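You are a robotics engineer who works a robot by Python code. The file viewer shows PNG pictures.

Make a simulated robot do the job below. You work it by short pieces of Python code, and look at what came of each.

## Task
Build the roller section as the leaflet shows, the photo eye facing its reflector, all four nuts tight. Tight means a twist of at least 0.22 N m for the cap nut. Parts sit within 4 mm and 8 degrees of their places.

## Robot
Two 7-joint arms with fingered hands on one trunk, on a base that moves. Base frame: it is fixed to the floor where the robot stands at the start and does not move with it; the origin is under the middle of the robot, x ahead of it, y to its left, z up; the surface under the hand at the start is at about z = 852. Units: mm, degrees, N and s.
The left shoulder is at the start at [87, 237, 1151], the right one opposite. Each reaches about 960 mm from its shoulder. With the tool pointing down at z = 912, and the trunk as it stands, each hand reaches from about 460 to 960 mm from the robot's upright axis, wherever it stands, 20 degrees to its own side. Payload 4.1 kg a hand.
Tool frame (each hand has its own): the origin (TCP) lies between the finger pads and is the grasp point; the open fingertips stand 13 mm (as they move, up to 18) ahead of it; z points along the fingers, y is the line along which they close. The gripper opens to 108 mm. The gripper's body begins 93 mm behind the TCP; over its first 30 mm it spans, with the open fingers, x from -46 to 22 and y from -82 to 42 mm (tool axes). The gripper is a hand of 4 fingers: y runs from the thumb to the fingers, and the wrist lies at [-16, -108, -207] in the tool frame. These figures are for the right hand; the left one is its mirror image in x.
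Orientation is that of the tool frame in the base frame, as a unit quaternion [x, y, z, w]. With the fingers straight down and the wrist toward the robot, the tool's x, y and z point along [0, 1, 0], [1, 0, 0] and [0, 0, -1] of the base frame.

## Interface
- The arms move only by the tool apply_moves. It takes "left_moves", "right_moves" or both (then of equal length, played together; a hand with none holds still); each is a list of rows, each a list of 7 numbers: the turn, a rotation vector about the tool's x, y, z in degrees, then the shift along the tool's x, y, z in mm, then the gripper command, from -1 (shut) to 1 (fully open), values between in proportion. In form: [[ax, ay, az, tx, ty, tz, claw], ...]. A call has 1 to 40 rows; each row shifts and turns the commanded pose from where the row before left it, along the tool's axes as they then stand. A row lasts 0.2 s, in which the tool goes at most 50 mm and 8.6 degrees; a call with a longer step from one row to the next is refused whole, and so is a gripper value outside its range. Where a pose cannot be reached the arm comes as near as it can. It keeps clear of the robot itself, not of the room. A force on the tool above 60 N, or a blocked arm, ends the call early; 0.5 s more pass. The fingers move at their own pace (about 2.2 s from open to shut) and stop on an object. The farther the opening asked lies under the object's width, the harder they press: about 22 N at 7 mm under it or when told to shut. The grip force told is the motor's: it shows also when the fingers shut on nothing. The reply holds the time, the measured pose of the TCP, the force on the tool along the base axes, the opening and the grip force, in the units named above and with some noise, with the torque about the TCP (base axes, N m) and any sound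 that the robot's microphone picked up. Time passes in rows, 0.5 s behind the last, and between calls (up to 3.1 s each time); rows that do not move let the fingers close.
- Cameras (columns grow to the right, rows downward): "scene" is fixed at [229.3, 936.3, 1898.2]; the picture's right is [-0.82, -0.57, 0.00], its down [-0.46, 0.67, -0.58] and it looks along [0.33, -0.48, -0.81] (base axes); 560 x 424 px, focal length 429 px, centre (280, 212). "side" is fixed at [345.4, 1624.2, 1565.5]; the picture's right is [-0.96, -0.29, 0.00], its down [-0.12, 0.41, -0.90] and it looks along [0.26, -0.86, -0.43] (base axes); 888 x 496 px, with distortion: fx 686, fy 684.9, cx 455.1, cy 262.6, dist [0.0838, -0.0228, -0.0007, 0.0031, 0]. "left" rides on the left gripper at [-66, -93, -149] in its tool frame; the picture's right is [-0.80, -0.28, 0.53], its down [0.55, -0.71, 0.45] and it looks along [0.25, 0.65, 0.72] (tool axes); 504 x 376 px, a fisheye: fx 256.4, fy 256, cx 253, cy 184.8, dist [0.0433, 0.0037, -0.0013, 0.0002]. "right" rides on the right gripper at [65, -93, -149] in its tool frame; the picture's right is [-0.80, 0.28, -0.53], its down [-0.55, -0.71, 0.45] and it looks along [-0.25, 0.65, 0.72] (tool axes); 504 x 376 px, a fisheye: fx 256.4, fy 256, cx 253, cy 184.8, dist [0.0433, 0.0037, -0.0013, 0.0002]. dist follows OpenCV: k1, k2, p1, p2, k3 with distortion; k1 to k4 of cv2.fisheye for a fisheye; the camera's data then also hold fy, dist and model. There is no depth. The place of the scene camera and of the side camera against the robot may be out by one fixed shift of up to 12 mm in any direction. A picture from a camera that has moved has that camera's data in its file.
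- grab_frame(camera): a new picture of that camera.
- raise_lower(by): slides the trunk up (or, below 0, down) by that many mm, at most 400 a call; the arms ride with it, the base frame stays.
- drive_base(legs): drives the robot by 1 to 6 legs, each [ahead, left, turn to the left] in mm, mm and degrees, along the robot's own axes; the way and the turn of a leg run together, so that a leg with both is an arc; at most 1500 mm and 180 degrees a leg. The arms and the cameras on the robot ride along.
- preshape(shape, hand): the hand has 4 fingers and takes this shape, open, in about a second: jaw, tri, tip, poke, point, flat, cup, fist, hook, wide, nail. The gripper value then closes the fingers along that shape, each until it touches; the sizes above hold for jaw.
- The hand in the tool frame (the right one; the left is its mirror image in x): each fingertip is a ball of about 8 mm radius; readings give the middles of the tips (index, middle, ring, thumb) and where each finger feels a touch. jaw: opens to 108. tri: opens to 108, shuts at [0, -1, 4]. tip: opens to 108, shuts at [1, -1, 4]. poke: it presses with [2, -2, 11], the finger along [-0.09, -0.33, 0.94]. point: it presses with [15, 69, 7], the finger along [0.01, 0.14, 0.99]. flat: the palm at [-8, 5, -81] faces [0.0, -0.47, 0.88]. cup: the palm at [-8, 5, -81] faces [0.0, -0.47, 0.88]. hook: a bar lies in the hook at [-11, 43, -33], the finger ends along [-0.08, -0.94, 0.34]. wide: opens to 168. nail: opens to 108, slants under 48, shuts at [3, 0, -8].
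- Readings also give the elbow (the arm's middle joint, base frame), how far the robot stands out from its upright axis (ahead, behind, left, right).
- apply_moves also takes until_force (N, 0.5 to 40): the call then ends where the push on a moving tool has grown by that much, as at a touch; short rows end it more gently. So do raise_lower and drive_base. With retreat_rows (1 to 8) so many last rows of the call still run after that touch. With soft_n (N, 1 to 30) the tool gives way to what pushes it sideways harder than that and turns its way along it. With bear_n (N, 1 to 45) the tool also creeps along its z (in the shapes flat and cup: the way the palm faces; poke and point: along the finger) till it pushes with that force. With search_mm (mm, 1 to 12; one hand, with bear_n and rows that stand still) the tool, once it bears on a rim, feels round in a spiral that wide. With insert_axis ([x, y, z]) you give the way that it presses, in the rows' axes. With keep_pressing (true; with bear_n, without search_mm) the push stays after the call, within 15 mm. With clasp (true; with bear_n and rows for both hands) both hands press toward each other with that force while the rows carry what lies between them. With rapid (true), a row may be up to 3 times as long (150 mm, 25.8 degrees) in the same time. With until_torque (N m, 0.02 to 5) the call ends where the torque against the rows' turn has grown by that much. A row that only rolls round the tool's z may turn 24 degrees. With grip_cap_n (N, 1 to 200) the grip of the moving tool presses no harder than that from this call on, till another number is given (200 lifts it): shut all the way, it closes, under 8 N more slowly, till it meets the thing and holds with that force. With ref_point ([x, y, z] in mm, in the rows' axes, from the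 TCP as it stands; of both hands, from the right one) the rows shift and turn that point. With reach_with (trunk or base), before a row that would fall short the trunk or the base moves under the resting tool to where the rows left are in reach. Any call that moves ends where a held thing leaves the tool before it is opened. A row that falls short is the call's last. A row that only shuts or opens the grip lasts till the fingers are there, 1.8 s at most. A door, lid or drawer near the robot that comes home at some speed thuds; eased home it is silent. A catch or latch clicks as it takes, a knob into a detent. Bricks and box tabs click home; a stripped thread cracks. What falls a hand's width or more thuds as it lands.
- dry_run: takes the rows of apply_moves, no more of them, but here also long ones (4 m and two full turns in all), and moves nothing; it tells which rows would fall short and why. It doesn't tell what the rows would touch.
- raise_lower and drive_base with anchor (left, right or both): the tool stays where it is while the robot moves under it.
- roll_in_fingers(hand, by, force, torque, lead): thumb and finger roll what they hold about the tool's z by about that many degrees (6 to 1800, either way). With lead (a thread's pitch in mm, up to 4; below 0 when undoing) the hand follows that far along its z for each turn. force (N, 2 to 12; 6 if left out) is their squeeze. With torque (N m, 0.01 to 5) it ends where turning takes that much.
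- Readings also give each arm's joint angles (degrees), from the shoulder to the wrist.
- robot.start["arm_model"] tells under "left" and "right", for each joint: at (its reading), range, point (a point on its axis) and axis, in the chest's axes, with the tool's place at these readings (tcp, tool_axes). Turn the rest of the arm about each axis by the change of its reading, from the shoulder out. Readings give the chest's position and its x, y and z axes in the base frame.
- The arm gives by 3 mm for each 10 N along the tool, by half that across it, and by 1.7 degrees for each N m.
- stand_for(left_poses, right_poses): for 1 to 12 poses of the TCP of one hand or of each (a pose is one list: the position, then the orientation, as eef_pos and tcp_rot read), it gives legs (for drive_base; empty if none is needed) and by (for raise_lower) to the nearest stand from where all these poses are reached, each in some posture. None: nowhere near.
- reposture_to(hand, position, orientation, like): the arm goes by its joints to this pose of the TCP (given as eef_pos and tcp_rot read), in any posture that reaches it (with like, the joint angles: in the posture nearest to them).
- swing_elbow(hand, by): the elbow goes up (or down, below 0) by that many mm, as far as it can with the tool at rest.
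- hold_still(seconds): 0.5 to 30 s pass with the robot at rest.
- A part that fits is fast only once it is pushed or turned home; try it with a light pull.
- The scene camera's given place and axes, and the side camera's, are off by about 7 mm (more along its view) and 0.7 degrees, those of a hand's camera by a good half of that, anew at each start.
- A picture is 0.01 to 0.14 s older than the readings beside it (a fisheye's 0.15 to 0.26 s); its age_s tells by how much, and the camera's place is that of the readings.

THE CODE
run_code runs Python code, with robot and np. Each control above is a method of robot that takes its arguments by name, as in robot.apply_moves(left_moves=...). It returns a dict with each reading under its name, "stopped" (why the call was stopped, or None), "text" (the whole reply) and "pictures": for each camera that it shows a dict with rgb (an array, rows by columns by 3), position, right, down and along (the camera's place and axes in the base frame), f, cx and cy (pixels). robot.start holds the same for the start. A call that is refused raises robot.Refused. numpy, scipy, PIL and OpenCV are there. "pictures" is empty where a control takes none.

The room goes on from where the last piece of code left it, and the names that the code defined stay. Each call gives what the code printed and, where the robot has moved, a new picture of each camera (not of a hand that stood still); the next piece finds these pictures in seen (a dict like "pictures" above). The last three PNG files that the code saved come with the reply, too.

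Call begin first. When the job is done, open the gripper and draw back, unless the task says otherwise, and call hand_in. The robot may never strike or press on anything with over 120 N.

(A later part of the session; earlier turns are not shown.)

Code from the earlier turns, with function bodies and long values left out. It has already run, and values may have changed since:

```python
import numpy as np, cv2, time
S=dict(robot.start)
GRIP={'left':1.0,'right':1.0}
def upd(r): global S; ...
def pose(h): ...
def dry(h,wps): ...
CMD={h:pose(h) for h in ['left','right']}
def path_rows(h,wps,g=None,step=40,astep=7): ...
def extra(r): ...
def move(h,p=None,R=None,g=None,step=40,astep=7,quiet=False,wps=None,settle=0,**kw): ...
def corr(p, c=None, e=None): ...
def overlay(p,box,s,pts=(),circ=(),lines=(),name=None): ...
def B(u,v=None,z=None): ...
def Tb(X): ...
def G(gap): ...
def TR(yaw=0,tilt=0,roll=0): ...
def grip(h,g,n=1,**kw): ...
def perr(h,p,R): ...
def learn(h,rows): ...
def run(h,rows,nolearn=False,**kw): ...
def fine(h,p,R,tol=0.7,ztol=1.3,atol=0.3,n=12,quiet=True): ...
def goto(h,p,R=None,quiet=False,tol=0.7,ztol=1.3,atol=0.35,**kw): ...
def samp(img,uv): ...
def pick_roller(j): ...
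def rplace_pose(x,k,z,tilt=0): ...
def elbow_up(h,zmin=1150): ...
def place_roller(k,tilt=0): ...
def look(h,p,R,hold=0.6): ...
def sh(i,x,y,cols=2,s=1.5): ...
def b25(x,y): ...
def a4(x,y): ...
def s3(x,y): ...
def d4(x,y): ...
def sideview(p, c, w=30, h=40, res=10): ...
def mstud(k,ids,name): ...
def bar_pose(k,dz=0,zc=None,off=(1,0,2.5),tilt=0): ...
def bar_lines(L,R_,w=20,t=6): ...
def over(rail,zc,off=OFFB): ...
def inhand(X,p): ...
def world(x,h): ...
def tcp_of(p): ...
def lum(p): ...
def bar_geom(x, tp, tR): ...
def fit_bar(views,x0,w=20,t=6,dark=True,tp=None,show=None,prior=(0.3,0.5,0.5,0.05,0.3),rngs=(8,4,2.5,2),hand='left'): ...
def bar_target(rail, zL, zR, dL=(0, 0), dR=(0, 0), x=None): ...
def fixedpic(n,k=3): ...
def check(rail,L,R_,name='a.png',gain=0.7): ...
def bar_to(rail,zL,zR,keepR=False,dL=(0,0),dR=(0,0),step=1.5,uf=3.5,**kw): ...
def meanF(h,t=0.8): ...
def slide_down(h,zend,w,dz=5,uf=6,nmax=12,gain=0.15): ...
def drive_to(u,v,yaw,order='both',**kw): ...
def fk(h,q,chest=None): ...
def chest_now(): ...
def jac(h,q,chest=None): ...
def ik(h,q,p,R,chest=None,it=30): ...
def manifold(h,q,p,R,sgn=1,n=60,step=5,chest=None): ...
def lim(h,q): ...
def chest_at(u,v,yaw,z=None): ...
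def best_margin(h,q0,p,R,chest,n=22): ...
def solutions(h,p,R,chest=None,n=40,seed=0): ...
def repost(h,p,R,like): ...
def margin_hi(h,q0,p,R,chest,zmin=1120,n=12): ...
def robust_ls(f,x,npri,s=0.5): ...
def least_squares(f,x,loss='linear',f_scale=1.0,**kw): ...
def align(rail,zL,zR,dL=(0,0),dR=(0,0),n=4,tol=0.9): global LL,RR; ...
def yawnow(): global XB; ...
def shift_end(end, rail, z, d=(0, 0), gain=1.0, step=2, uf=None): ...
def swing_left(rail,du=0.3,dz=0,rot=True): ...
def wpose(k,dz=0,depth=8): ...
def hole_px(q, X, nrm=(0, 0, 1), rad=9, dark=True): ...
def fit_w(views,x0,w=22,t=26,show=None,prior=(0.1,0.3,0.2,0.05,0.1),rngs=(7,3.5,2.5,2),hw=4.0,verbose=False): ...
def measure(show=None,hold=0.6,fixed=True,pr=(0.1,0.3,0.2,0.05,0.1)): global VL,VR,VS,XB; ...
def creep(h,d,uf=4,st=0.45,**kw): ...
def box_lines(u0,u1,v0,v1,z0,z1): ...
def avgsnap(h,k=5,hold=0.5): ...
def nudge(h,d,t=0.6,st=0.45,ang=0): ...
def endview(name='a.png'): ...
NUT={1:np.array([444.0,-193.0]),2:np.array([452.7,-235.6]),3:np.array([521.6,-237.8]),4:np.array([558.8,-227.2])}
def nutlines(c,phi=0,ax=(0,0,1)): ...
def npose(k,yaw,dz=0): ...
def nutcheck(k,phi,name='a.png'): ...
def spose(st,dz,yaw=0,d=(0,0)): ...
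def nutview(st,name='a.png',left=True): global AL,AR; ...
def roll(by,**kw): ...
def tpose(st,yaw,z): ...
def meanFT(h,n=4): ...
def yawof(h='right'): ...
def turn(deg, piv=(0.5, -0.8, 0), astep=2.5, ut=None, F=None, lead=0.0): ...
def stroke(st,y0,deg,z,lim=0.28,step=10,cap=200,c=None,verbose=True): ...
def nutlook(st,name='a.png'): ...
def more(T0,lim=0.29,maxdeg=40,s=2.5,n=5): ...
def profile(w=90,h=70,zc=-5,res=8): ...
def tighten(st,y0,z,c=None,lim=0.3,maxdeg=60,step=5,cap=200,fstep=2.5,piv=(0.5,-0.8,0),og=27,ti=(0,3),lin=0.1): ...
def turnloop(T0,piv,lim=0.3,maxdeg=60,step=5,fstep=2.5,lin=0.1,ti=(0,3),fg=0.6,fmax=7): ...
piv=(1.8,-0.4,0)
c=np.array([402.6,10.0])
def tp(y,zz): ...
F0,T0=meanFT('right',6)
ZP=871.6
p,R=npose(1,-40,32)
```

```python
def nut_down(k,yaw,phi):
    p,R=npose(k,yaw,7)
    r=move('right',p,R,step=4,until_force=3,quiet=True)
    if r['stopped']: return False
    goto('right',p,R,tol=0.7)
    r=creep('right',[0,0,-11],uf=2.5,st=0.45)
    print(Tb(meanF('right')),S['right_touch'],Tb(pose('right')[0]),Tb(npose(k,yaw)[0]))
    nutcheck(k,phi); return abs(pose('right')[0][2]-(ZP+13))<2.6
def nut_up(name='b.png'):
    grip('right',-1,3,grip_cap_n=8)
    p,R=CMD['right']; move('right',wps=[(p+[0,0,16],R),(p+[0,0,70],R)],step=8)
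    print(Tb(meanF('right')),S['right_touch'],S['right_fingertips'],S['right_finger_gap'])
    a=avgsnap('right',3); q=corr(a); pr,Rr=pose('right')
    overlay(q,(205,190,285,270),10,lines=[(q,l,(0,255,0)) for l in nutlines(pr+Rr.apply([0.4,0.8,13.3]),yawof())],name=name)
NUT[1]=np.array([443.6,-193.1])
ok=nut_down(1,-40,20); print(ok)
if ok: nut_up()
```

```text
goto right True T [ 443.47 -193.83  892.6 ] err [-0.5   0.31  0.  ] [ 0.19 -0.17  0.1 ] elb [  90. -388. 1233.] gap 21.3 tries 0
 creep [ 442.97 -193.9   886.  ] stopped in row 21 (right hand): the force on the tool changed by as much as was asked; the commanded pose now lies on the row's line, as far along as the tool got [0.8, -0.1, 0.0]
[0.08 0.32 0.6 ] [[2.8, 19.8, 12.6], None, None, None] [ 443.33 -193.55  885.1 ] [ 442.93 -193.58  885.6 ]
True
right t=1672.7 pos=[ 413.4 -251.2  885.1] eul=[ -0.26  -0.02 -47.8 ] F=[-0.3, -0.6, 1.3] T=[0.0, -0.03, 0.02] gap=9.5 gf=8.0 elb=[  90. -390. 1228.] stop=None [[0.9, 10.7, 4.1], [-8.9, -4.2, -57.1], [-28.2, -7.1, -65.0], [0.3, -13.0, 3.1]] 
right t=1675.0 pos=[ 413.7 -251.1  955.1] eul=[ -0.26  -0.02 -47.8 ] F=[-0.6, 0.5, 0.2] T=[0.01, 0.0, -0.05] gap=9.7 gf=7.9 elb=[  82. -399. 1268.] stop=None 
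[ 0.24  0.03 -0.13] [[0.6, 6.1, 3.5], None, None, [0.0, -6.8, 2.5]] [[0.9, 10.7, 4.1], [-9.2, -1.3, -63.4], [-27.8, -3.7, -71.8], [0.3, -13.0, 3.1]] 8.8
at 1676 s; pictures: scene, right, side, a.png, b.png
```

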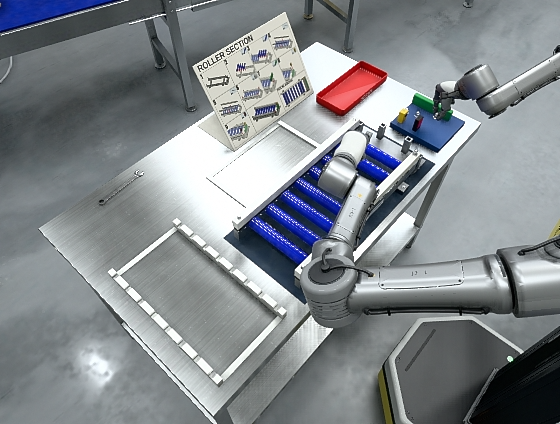

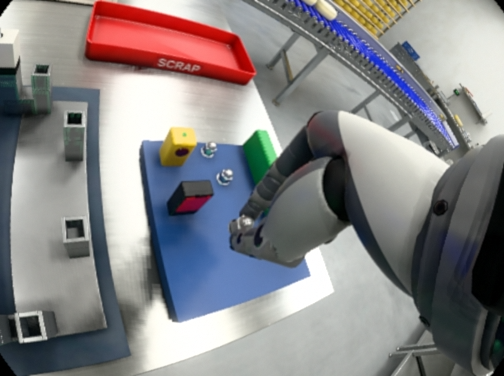

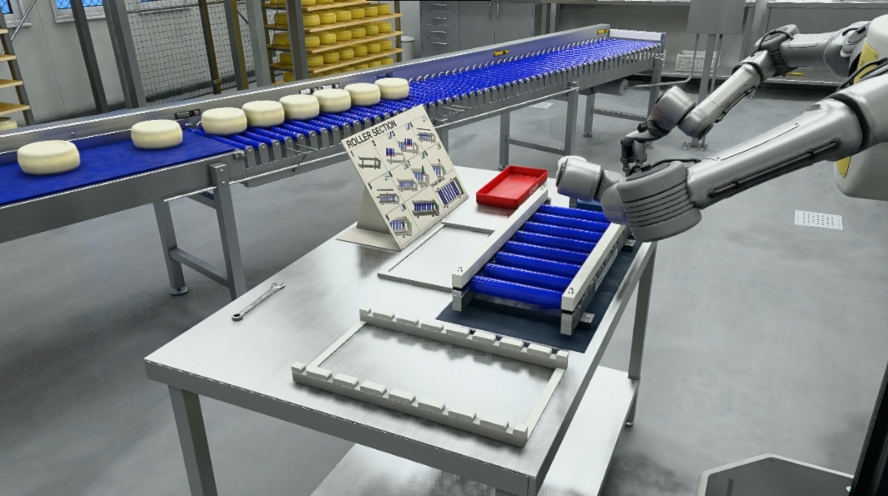

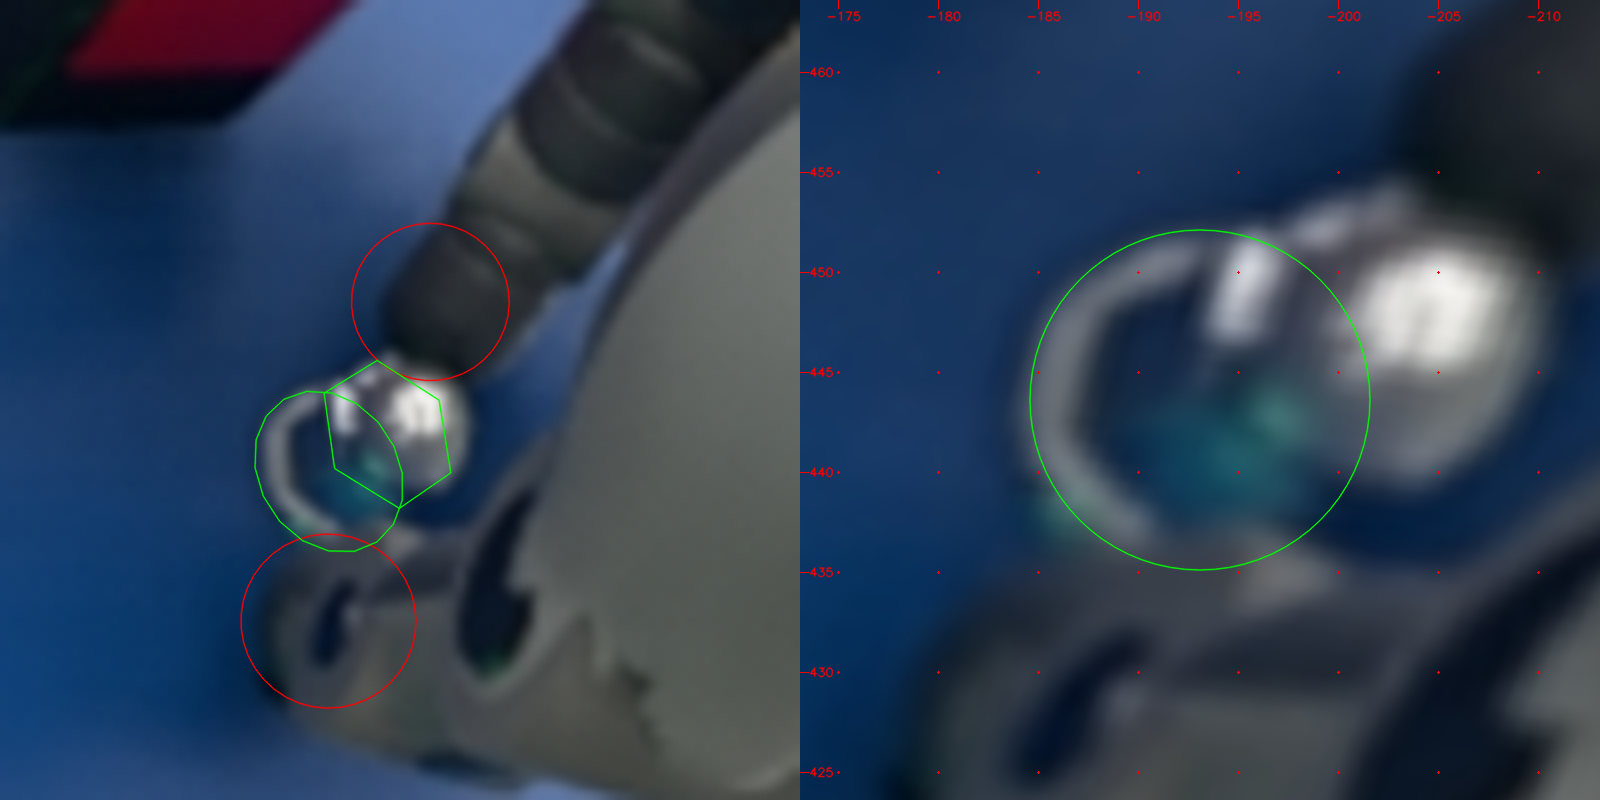

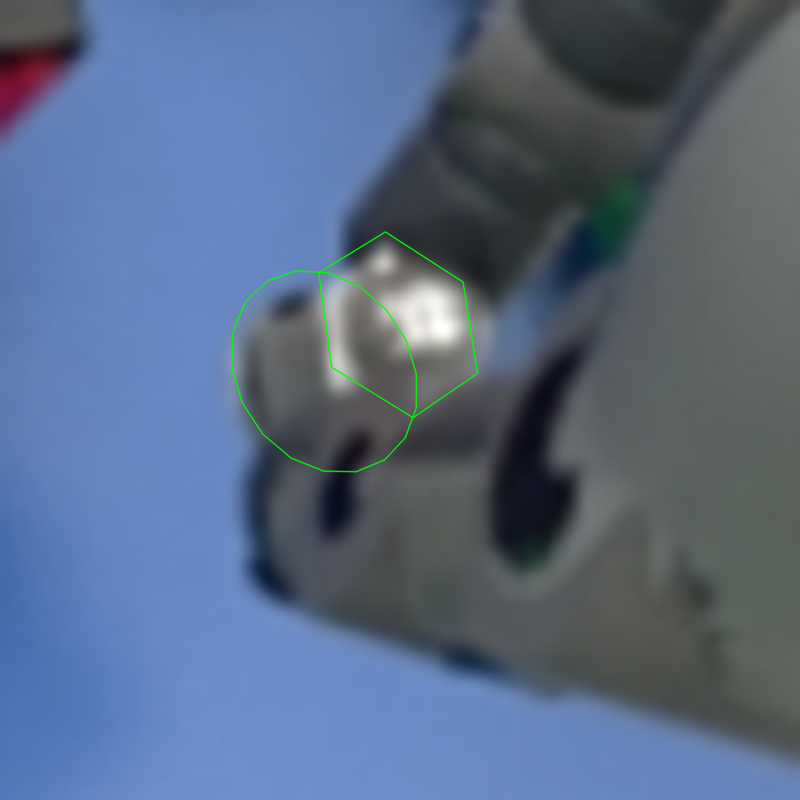

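```python
NX=np.array([0.3,-0.6,13.6])
move('right',B(445,-170,1030),TR(-20,0),step=20,astep=4,quiet=True)
move('left',B(505,180,1030),TR(-70,-35),quiet=True)
drive_to(-20,191,0)
p,R=spose('FR',10)
print(dry('right',[(p+[0,0,45],R),(p,R)]+[tpose('FR',y,967) for y in (0,-35,0,45,85)]))
wl=[(B(731,170,1015),TR(-70,-35))]; print(dry('left',wl)); move('left',wps=wl); print(S['left_joint angles'])
move('right',p+[0,0,45],R,step=25,astep=4,quiet=True)
goto('right',p,R,step=10,tol=0.7)
nutview('FR')
```

```text
base [-22.9  189.54] 0.2 None 
every row is in reach
right fingertips at the last pose, as now bent (base frame): [[627.0, -63.0, 964.0], [634.0, -77.0, 1033.0], [652.0, -84.0, 1040.0], [623.0, -86.0, 966.0]]
every row is in reach
left fingertips at the last pose, as now bent (base frame): [[740.0, 63.0, 1035.0], [748.0, 113.0, 1062.0], [763.0, 123.0, 1064.0], [739.0, 67.0, 1048.0]]
left t=1682.2 pos=[ 745.6   69.6 1015.8] eul=[ -0.02 -35.01 -77.71] F=[-0.5, 0.1, -0.6] T=[0.01, -0.01, -0.02] gap=0.1 gf=0.1 elb=[ 502.  484. 1295.] stop=None 
[81.5, 37.9, -110.9, 76.9, 57.6, 26.3, 32.2]
goto right True T [629.46   9.83 986.3 ] err [-0.52  0.35 -0.7 ] [-0.16  0.01 -0.16] elb [ 304. -341. 1254.] gap 6.9 tries 0
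nut [628.87  10.07 972.9 ] stud (628.3, 10.4) [[1.0, 10.7, 5.1], [0.3, -13.0, 3.1]] [[1.7, 5.8, 4.3], [-1.0, -7.4, 3.8]]
at 1686 s; pictures: scene, right, left, side, a.png
```

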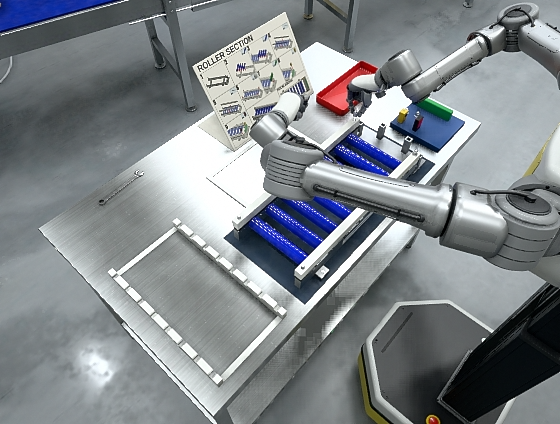

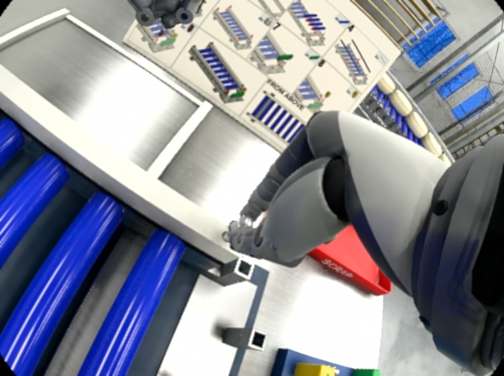

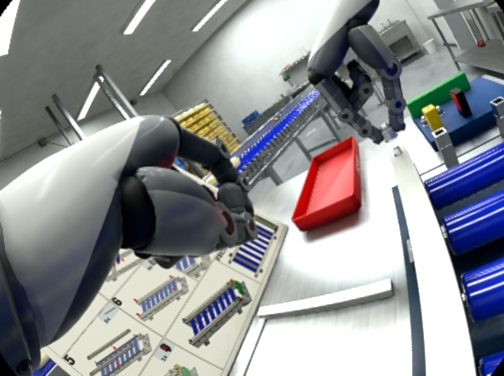

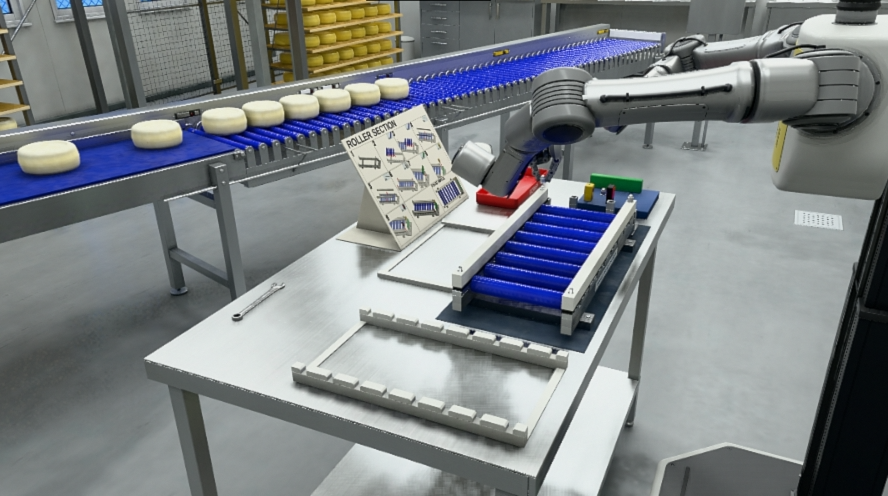

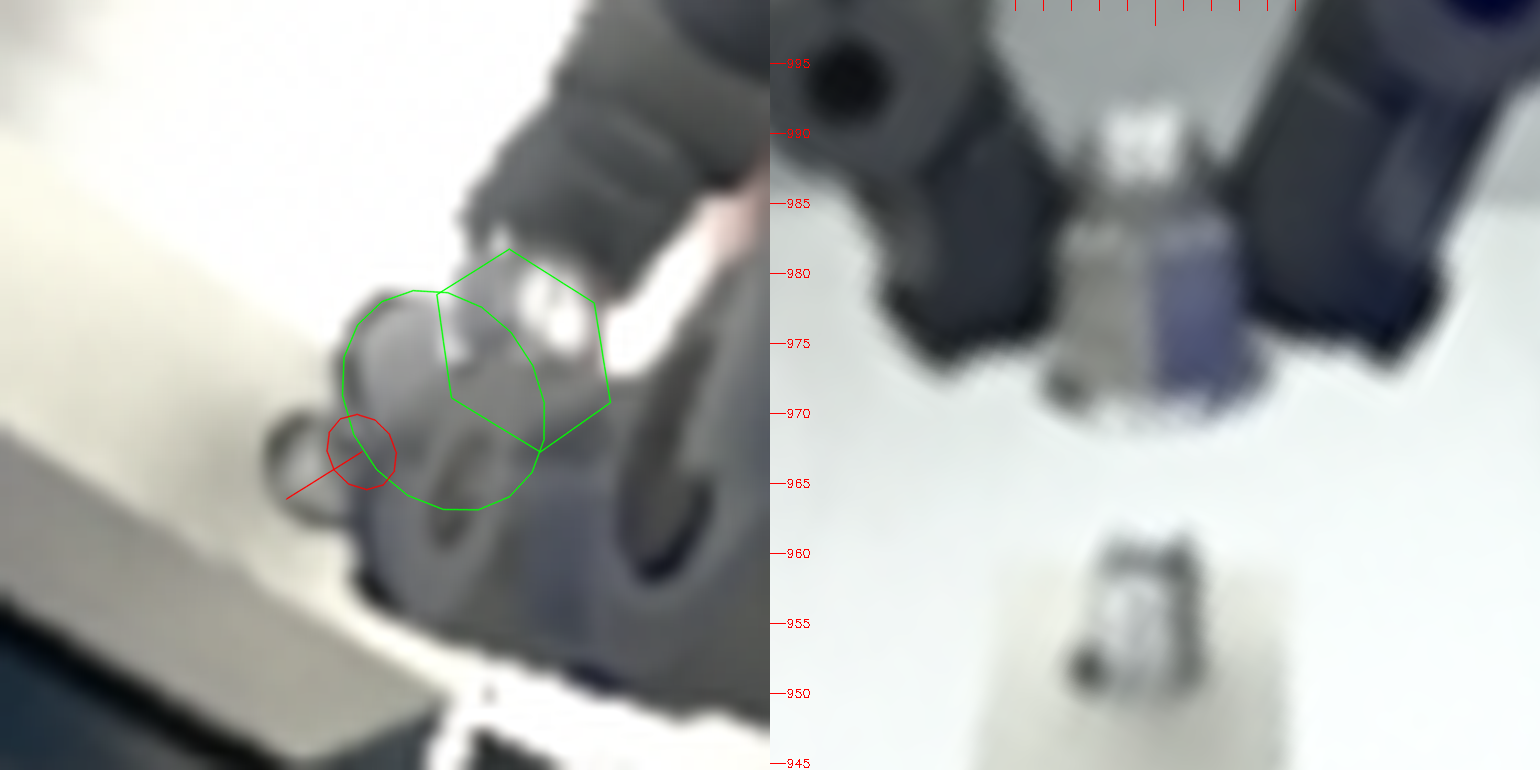

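```python
def seat(st,d=(0,0),left=True):
    z=pose('right')[0][2]
    creep('right',B(d[0],d[1],-(z-978.5)),uf=3,st=0.45)
    nutview(st,'a.png',left)
    for i in range(4):
        r=creep('right',[0,0,-(pose('right')[0][2]-967)],uf=3,st=0.4)
        F=meanF('right',1.0); print(Tb(F),S['right_ft_torque'],S['right_finger_gap'])
        if pose('right')[0][2]<971.8 or np.linalg.norm(F[:2])<0.8: break
        nudge('right',np.r_[np.clip(Tb(F)[:2]*0.3,-0.7,0.7),0])
    nutview(st,'b.png',left)
seat('FR',(-0.3,0))
```

```text
creep [630.08   9.71 979.  ] None [0.8, -0.5, 0.0]
nut [629.36  10.13 965.5 ] stud (628.3, 10.4) [[1.0, 10.7, 5.1], [0.3, -13.0, 3.1]] [[0.6, 6.4, 4.4], [-0.1, -7.7, 3.0]]
 creep [630.1   8.8 971.7] stopped in row 26 (right hand): the force on the tool changed by as much as was asked; the commanded pose now lies on the row's line, as far along as the tool got [-1.2, -1.9, 0.7]
[-0.38 -2.26  0.54] [-0.03, -0.02, -0.01] 7.8
nut [629.39   9.31 958.1 ] stud (628.3, 10.4) [[1.7, 9.9, 5.7], [0.2, -14.1, 3.2]] [[1.6, 5.5, 5.2], [0.3, -7.3, 3.9]]
at 1698 s; pictures: scene, right, side, a.png, b.png
```

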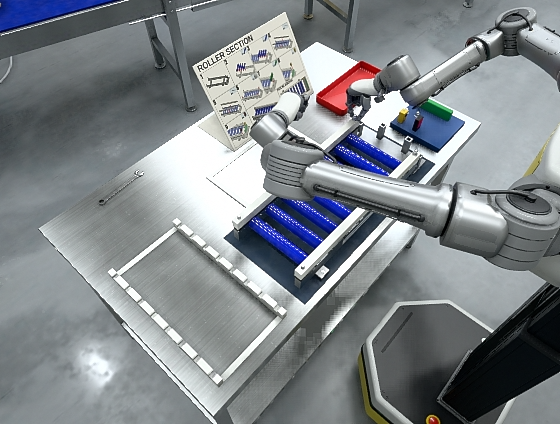

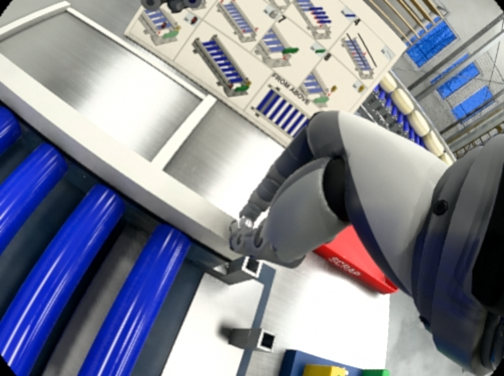

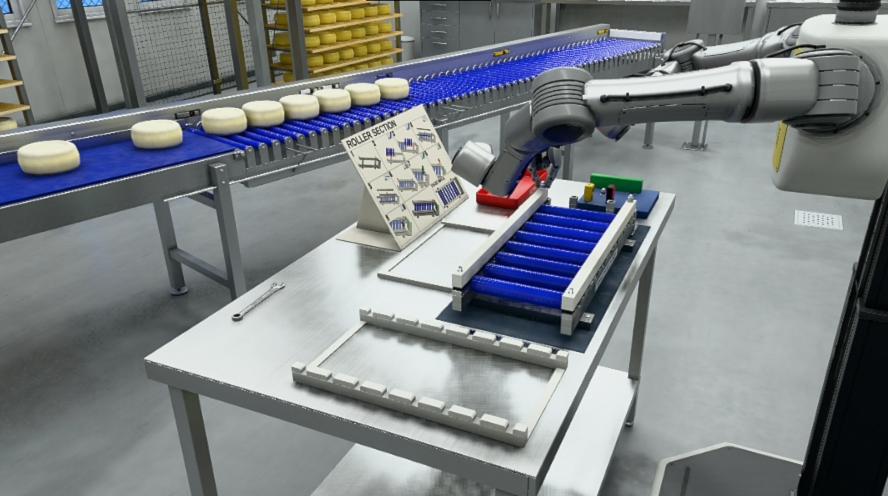

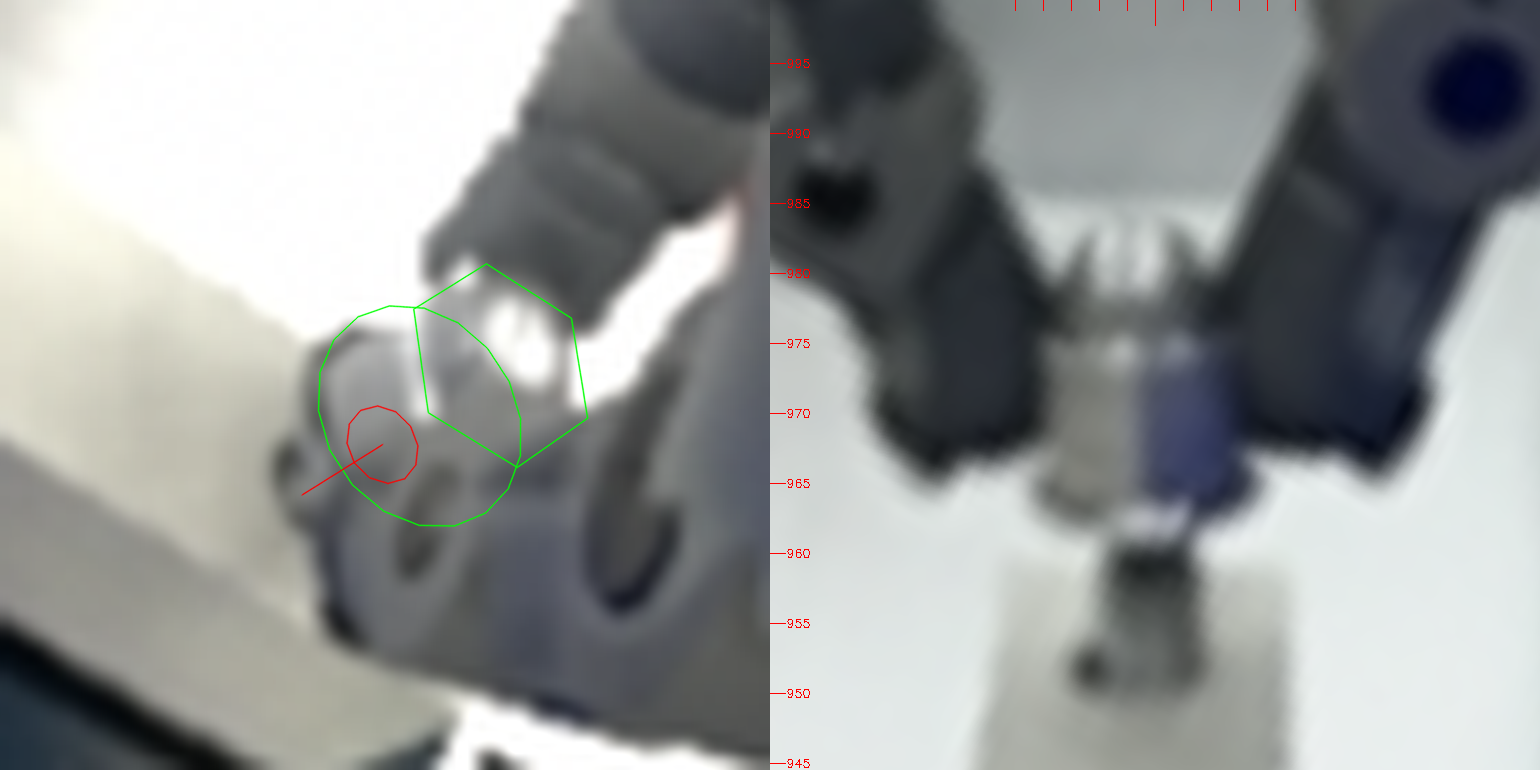

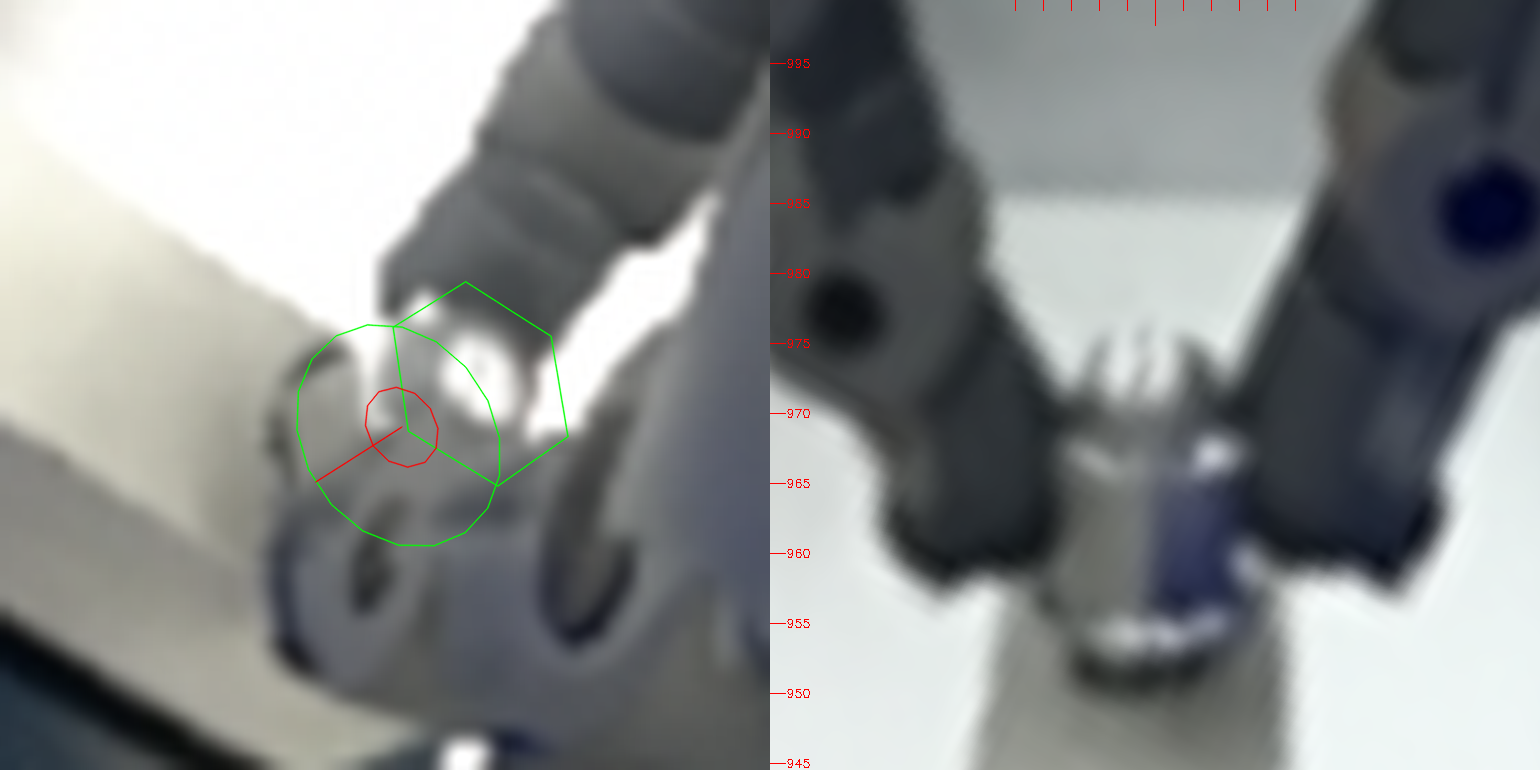

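```python
PV=(0.6,-0.8,0)
def centre(n=2,thr=0.9,g=0.25):
    for i in range(n):
        F=meanF('right',0.6)
        if np.linalg.norm(F[:2])<thr: break
        p,R=CMD['right']; run('right',path_rows('right',[(p+np.r_[np.clip(F[:2]*g,-0.8,0.8),0],R)],step=0.45),nolearn=True)
    return F
def strokes(n,deg=120,cap=9,zmin=966.6,verbose=True):
    for k in range(n):
        run('right',[[0,0,0,0,0,0,float(G(25))]]*2,nolearn=True)
        r=turn(-deg,piv=PV,astep=7.5)
        if r['stopped']: print('STOP back',r['stopped']); return False
        run('right',[[0,0,0,0,0,0,-1.]]*2,nolearn=True,grip_cap_n=cap)
        F0=centre()
        if S['right_finger_gap']<3 or np.linalg.norm(F0)>5: print('bad grip',S['right_finger_gap'],F0); return False
        lead=1.25 if CMD['right'][0][2]>zmin else 0
        for j in range(2):
            r=turn(deg/2,piv=PV,astep=6,lead=lead)
            if r['stopped']: print('STOP',r['stopped']); return False
            F=centre(1,1.5)
            if S['right_finger_gap']<3 or np.linalg.norm(F)>6: print('bad',S['right_finger_gap'],F); return False
        if verbose: print(k,round(yawof(),1),Tb(pose('right')[0]),'cmd',Tb(CMD['right'][0]),'F',Tb(F0),Tb(F),'Tz',S['right_ft_torque'][2],S['right_finger_gap'],S['right_touch'][::3],extra(r))
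    return True
print(Tb(centre(3)))
creep('right',[0,0,-2],uf=2.5,st=0.3)
nudge('right',(0,0,-0.5))
turn(35,piv=PV,astep=4,lead=1.25)
print(strokes(3))
nutview('FR','b.png')
```

```text
[ 0.16 -0.56  0.81]
 creep [629.42   7.9  971.6 ] stopped in row 7 (right hand): the force on the tool changed by as much as was asked; the commanded pose now lies on the row's line, as far along as the tool got [1.7, 0.7, 1.0]
 nudge (0, 0, -0.5) [629.42   7.9  971.6 ] F [1.01 1.32 1.18] [0.04, -0.04, -0.03]
0 -34.9 [628.51   9.4  970.  ] cmd [628.55   8.13 970.56] F [1.66 1.2  0.17] [-3.41 -0.51  0.15] Tz 0.0 9.5 [[0.3, 4.6, 4.2], [0.3, -8.3, 2.6]] 
bad 8.8 [-7.5  -3.07  0.18]
False
nut [625.57   7.16 956.7 ] stud (628.3, 10.4) [[1.3, 9.1, 3.6], [-0.3, -12.2, 2.7]] [[2.2, 5.0, 3.6], [3.5, -6.6, 3.1]]
at 1742 s; pictures: scene, right, side, b.png
```

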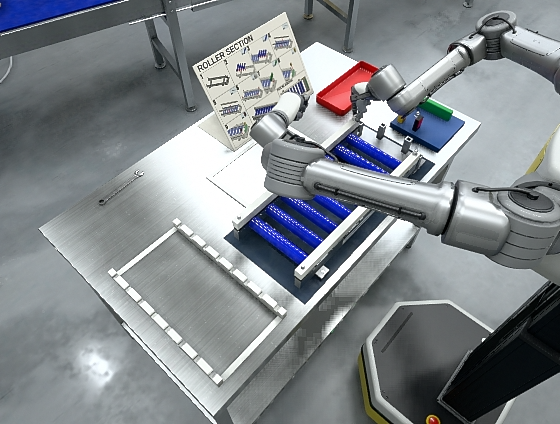

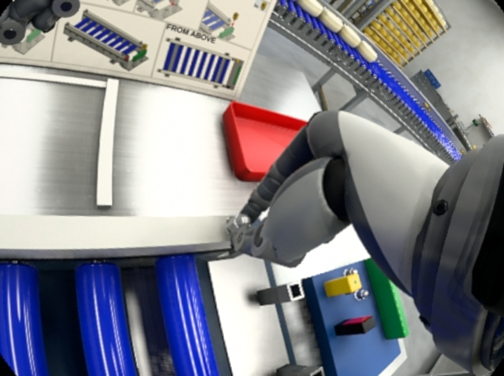

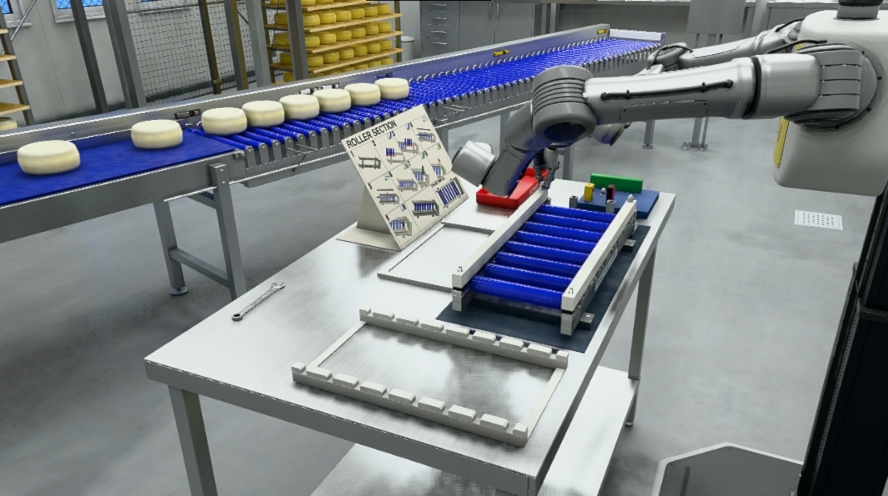

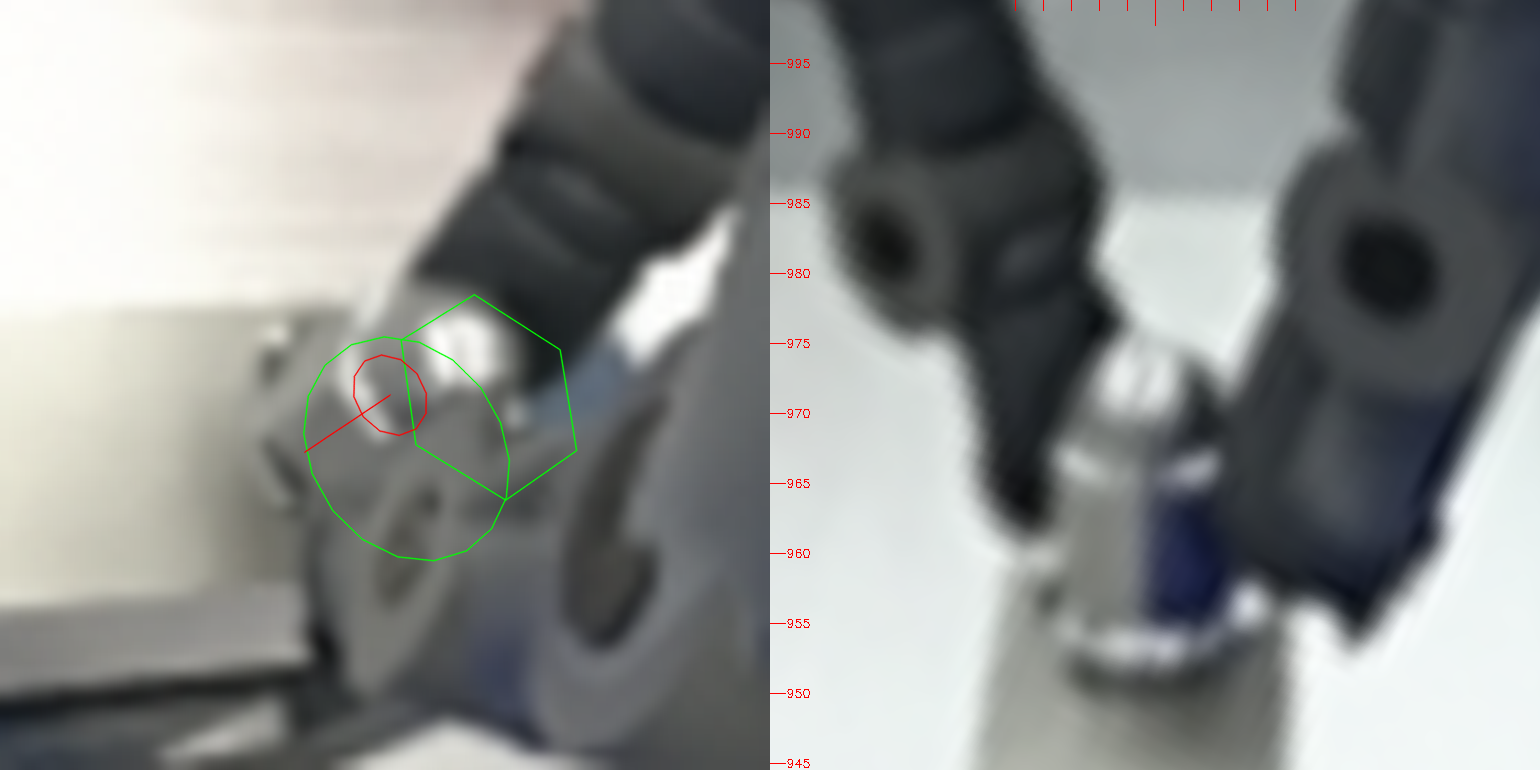

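```python
def strokes(c,n,z0,y0=85,deg=120,cap=9,zmin=966.6,verbose=True):
    z=z0
    def tp(y,zz): R=TR(y,0); return B(*c,zz)-R.apply(PV),R
    for k in range(n):
        run('right',[[0,0,0,0,0,0,float(G(26))]]*2)
        ya=yawof()
        r=move('right',wps=[tp(y,z) for y in np.linspace(ya,y0,int(abs(y0-ya)/7.4)+2)[1:]],astep=8,quiet=True)
        if r['stopped']: print('STOP back',r['stopped']); return None
        dp,dr=perr('right',*tp(y0,z))
        if np.linalg.norm(dp[:2])>2.0 or abs(dp[2])>2: fine('right',*tp(y0,z),1.3,1.3,0.6)
        run('right',[[0,0,0,0,0,0,-1.]]*2,grip_cap_n=cap)
        F0=meanF('right',0.5); g0=S['right_finger_gap']; t0=S['right_touch'][::3]
        if g0<3 or np.linalg.norm(F0)>5: print('bad grip',g0,F0); return None
        z1=max(zmin,z-1.25*deg/360); m=int(deg/6)
        r=move('right',wps=[tp(y0-deg*i/m,z+(z1-z)*i/m) for i in range(1,m+1)],astep=8,quiet=True,until_force=7); z=z1
        F=meanF('right',0.5)
        if verbose: print(k,round(yawof(),1),Tb(pose('right')[0]),'F',Tb(F0),Tb(F),'Tz',S['right_ft_torque'][2],g0,S['right_finger_gap'],t0,S['right_touch'][::3],extra(r))
        if r['stopped'] or S['right_finger_gap']<3 or np.linalg.norm(F)>6.5: return None
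    return z
zz=strokes((628.5,9.6),3,969.8)
nutview('FR','b.png')
```

```text
0 -35.3 [627.66   7.46 969.8 ] F [ 3.07  0.74 -0.1 ] [-4.7   0.6  -0.11] Tz 0.03 10.4 9.6 [[3.0, 9.1, 4.0], [1.7, -6.3, 2.6]] [[1.7, 4.8, 2.5], [0.6, -8.5, 3.9]] 
1 -35.0 [630.14   7.8  970.  ] F [0.69 2.43 0.29] [-2.37  0.58  1.28] Tz 0.04 5.1 4.7 [[0.4, 6.5, 5.2], [1.7, -5.8, 2.7]] [[0.4, 5.3, 5.2], [1.1, -8.1, 3.9]] 
2 -35.3 [627.84   8.4  969.1 ] F [0.33 2.17 0.3 ] [-0.83  2.63 -0.69] Tz 0.02 5.7 5.8 [[0.6, 6.7, 3.9], [0.8, -5.9, 2.6]] [[0.6, 5.6, 5.0], [0.9, -8.2, 4.4]] 
nut [627.47   8.79 955.5 ] stud (628.3, 10.4) [[0.4, 10.2, 4.8], [-0.2, -14.3, 4.3]] [[0.4, 6.0, 5.3], [1.5, -8.3, 3.2]]
at 1783 s; pictures: scene, right, side, b.png
```

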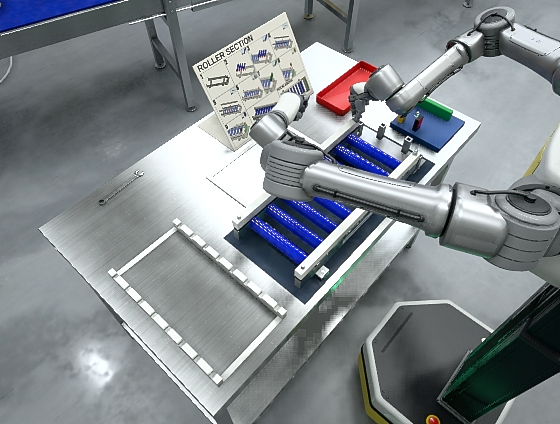

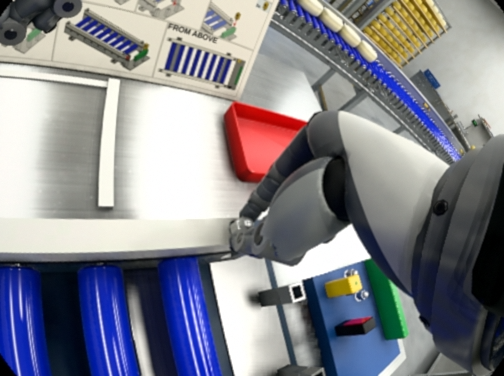

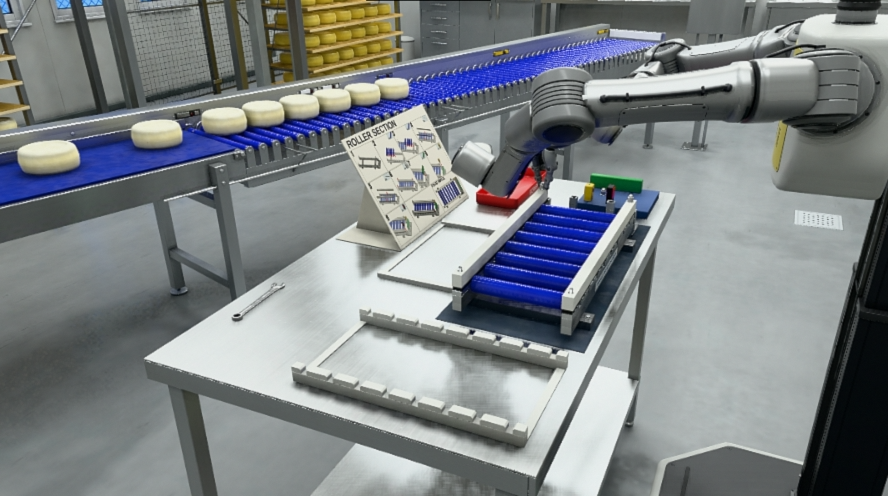

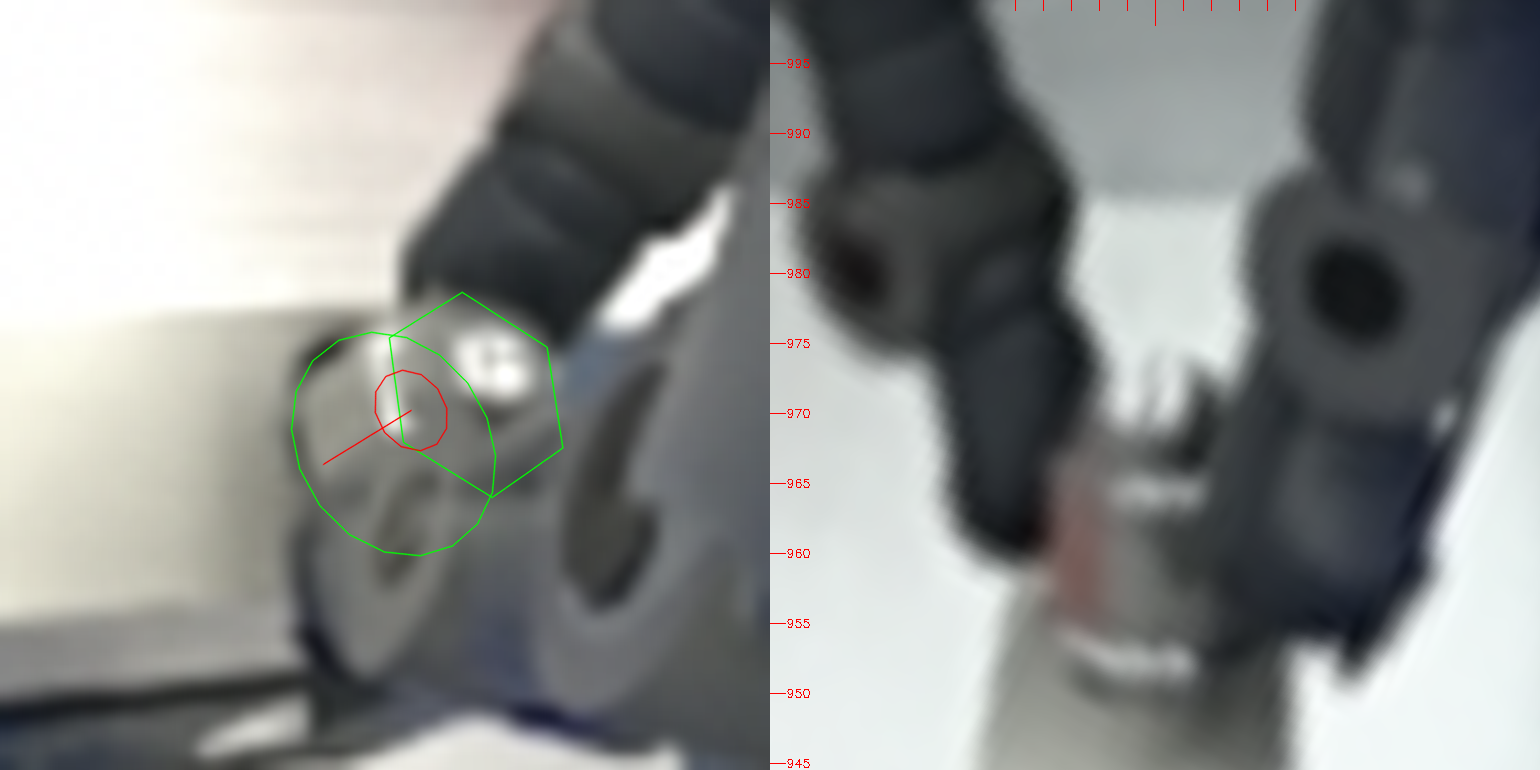

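```python
zz=strokes((628.4,10.3),6,968.0,zmin=966.3)
nutview('FR','b.png')
```

```text
0 -34.8 [628.07   8.13 968.1 ] F [0.85 1.61 0.11] [-0.24  1.34  0.25] Tz 0.03 6.9 7.1 [[-0.1, 7.0, 4.4], [1.5, -6.3, 3.4]] [[-0.2, 5.8, 3.6], [0.3, -7.7, 2.6]] 
1 -35.0 [627.34   9.84 969.  ] F [ 0.28 -1.06  0.09] [-3.29  0.26 -0.18] Tz -0.01 12.2 12.0 [[0.6, 7.2, 3.3], [0.2, -6.5, 3.2]] [[0.9, 7.5, 3.1], [0.7, -6.5, 2.9]] 
2 -35.1 [628.08   8.83 967.8 ] F [0.6  2.61 0.35] [ 0.48  0.95 -0.29] Tz 0.03 5.8 7.0 [[1.2, 7.0, 5.3], [0.1, -6.9, 2.3]] [[0.4, 5.8, 4.9], [1.8, -7.5, 2.6]] 
3 -34.8 [628.44   8.38 968.5 ] F [ 0.75  2.61 -0.47] [-0.19  1.35  0.3 ] Tz 0.01 9.1 8.9 [[0.0, 6.4, 4.1], [0.6, -6.7, 2.3]] [[1.4, 5.0, 3.8], [0.7, -8.1, 3.5]] 
4 -34.9 [628.     7.91 967.1 ] F [ 0.29  1.56 -0.1 ] [-0.37  1.86  0.45] Tz -0.02 9.3 6.6 [[-0.8, 6.0, 3.8], [0.4, -5.2, 3.2]] [[1.5, 4.5, 4.9], [0.8, -7.9, 2.8]] 
5 -35.0 [627.4    8.64 966.6 ] F [ 1.04 -0.74  0.23] [-5.64  0.74  0.52] Tz 0.06 11.7 9.5 [[-0.3, 8.3, 4.7], [1.6, -4.9, 2.8]] [[-0.2, 6.4, 3.1], [0.8, -7.1, 4.5]] 
nut [627.12   9.22 953.  ] stud (628.3, 10.4) [[0.7, 12.1, 3.2], [-0.2, -12.6, 3.7]] [[-0.4, 6.1, 3.4], [1.0, -7.6, 3.6]]
at 1865 s; pictures: scene, right, side, b.png
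```

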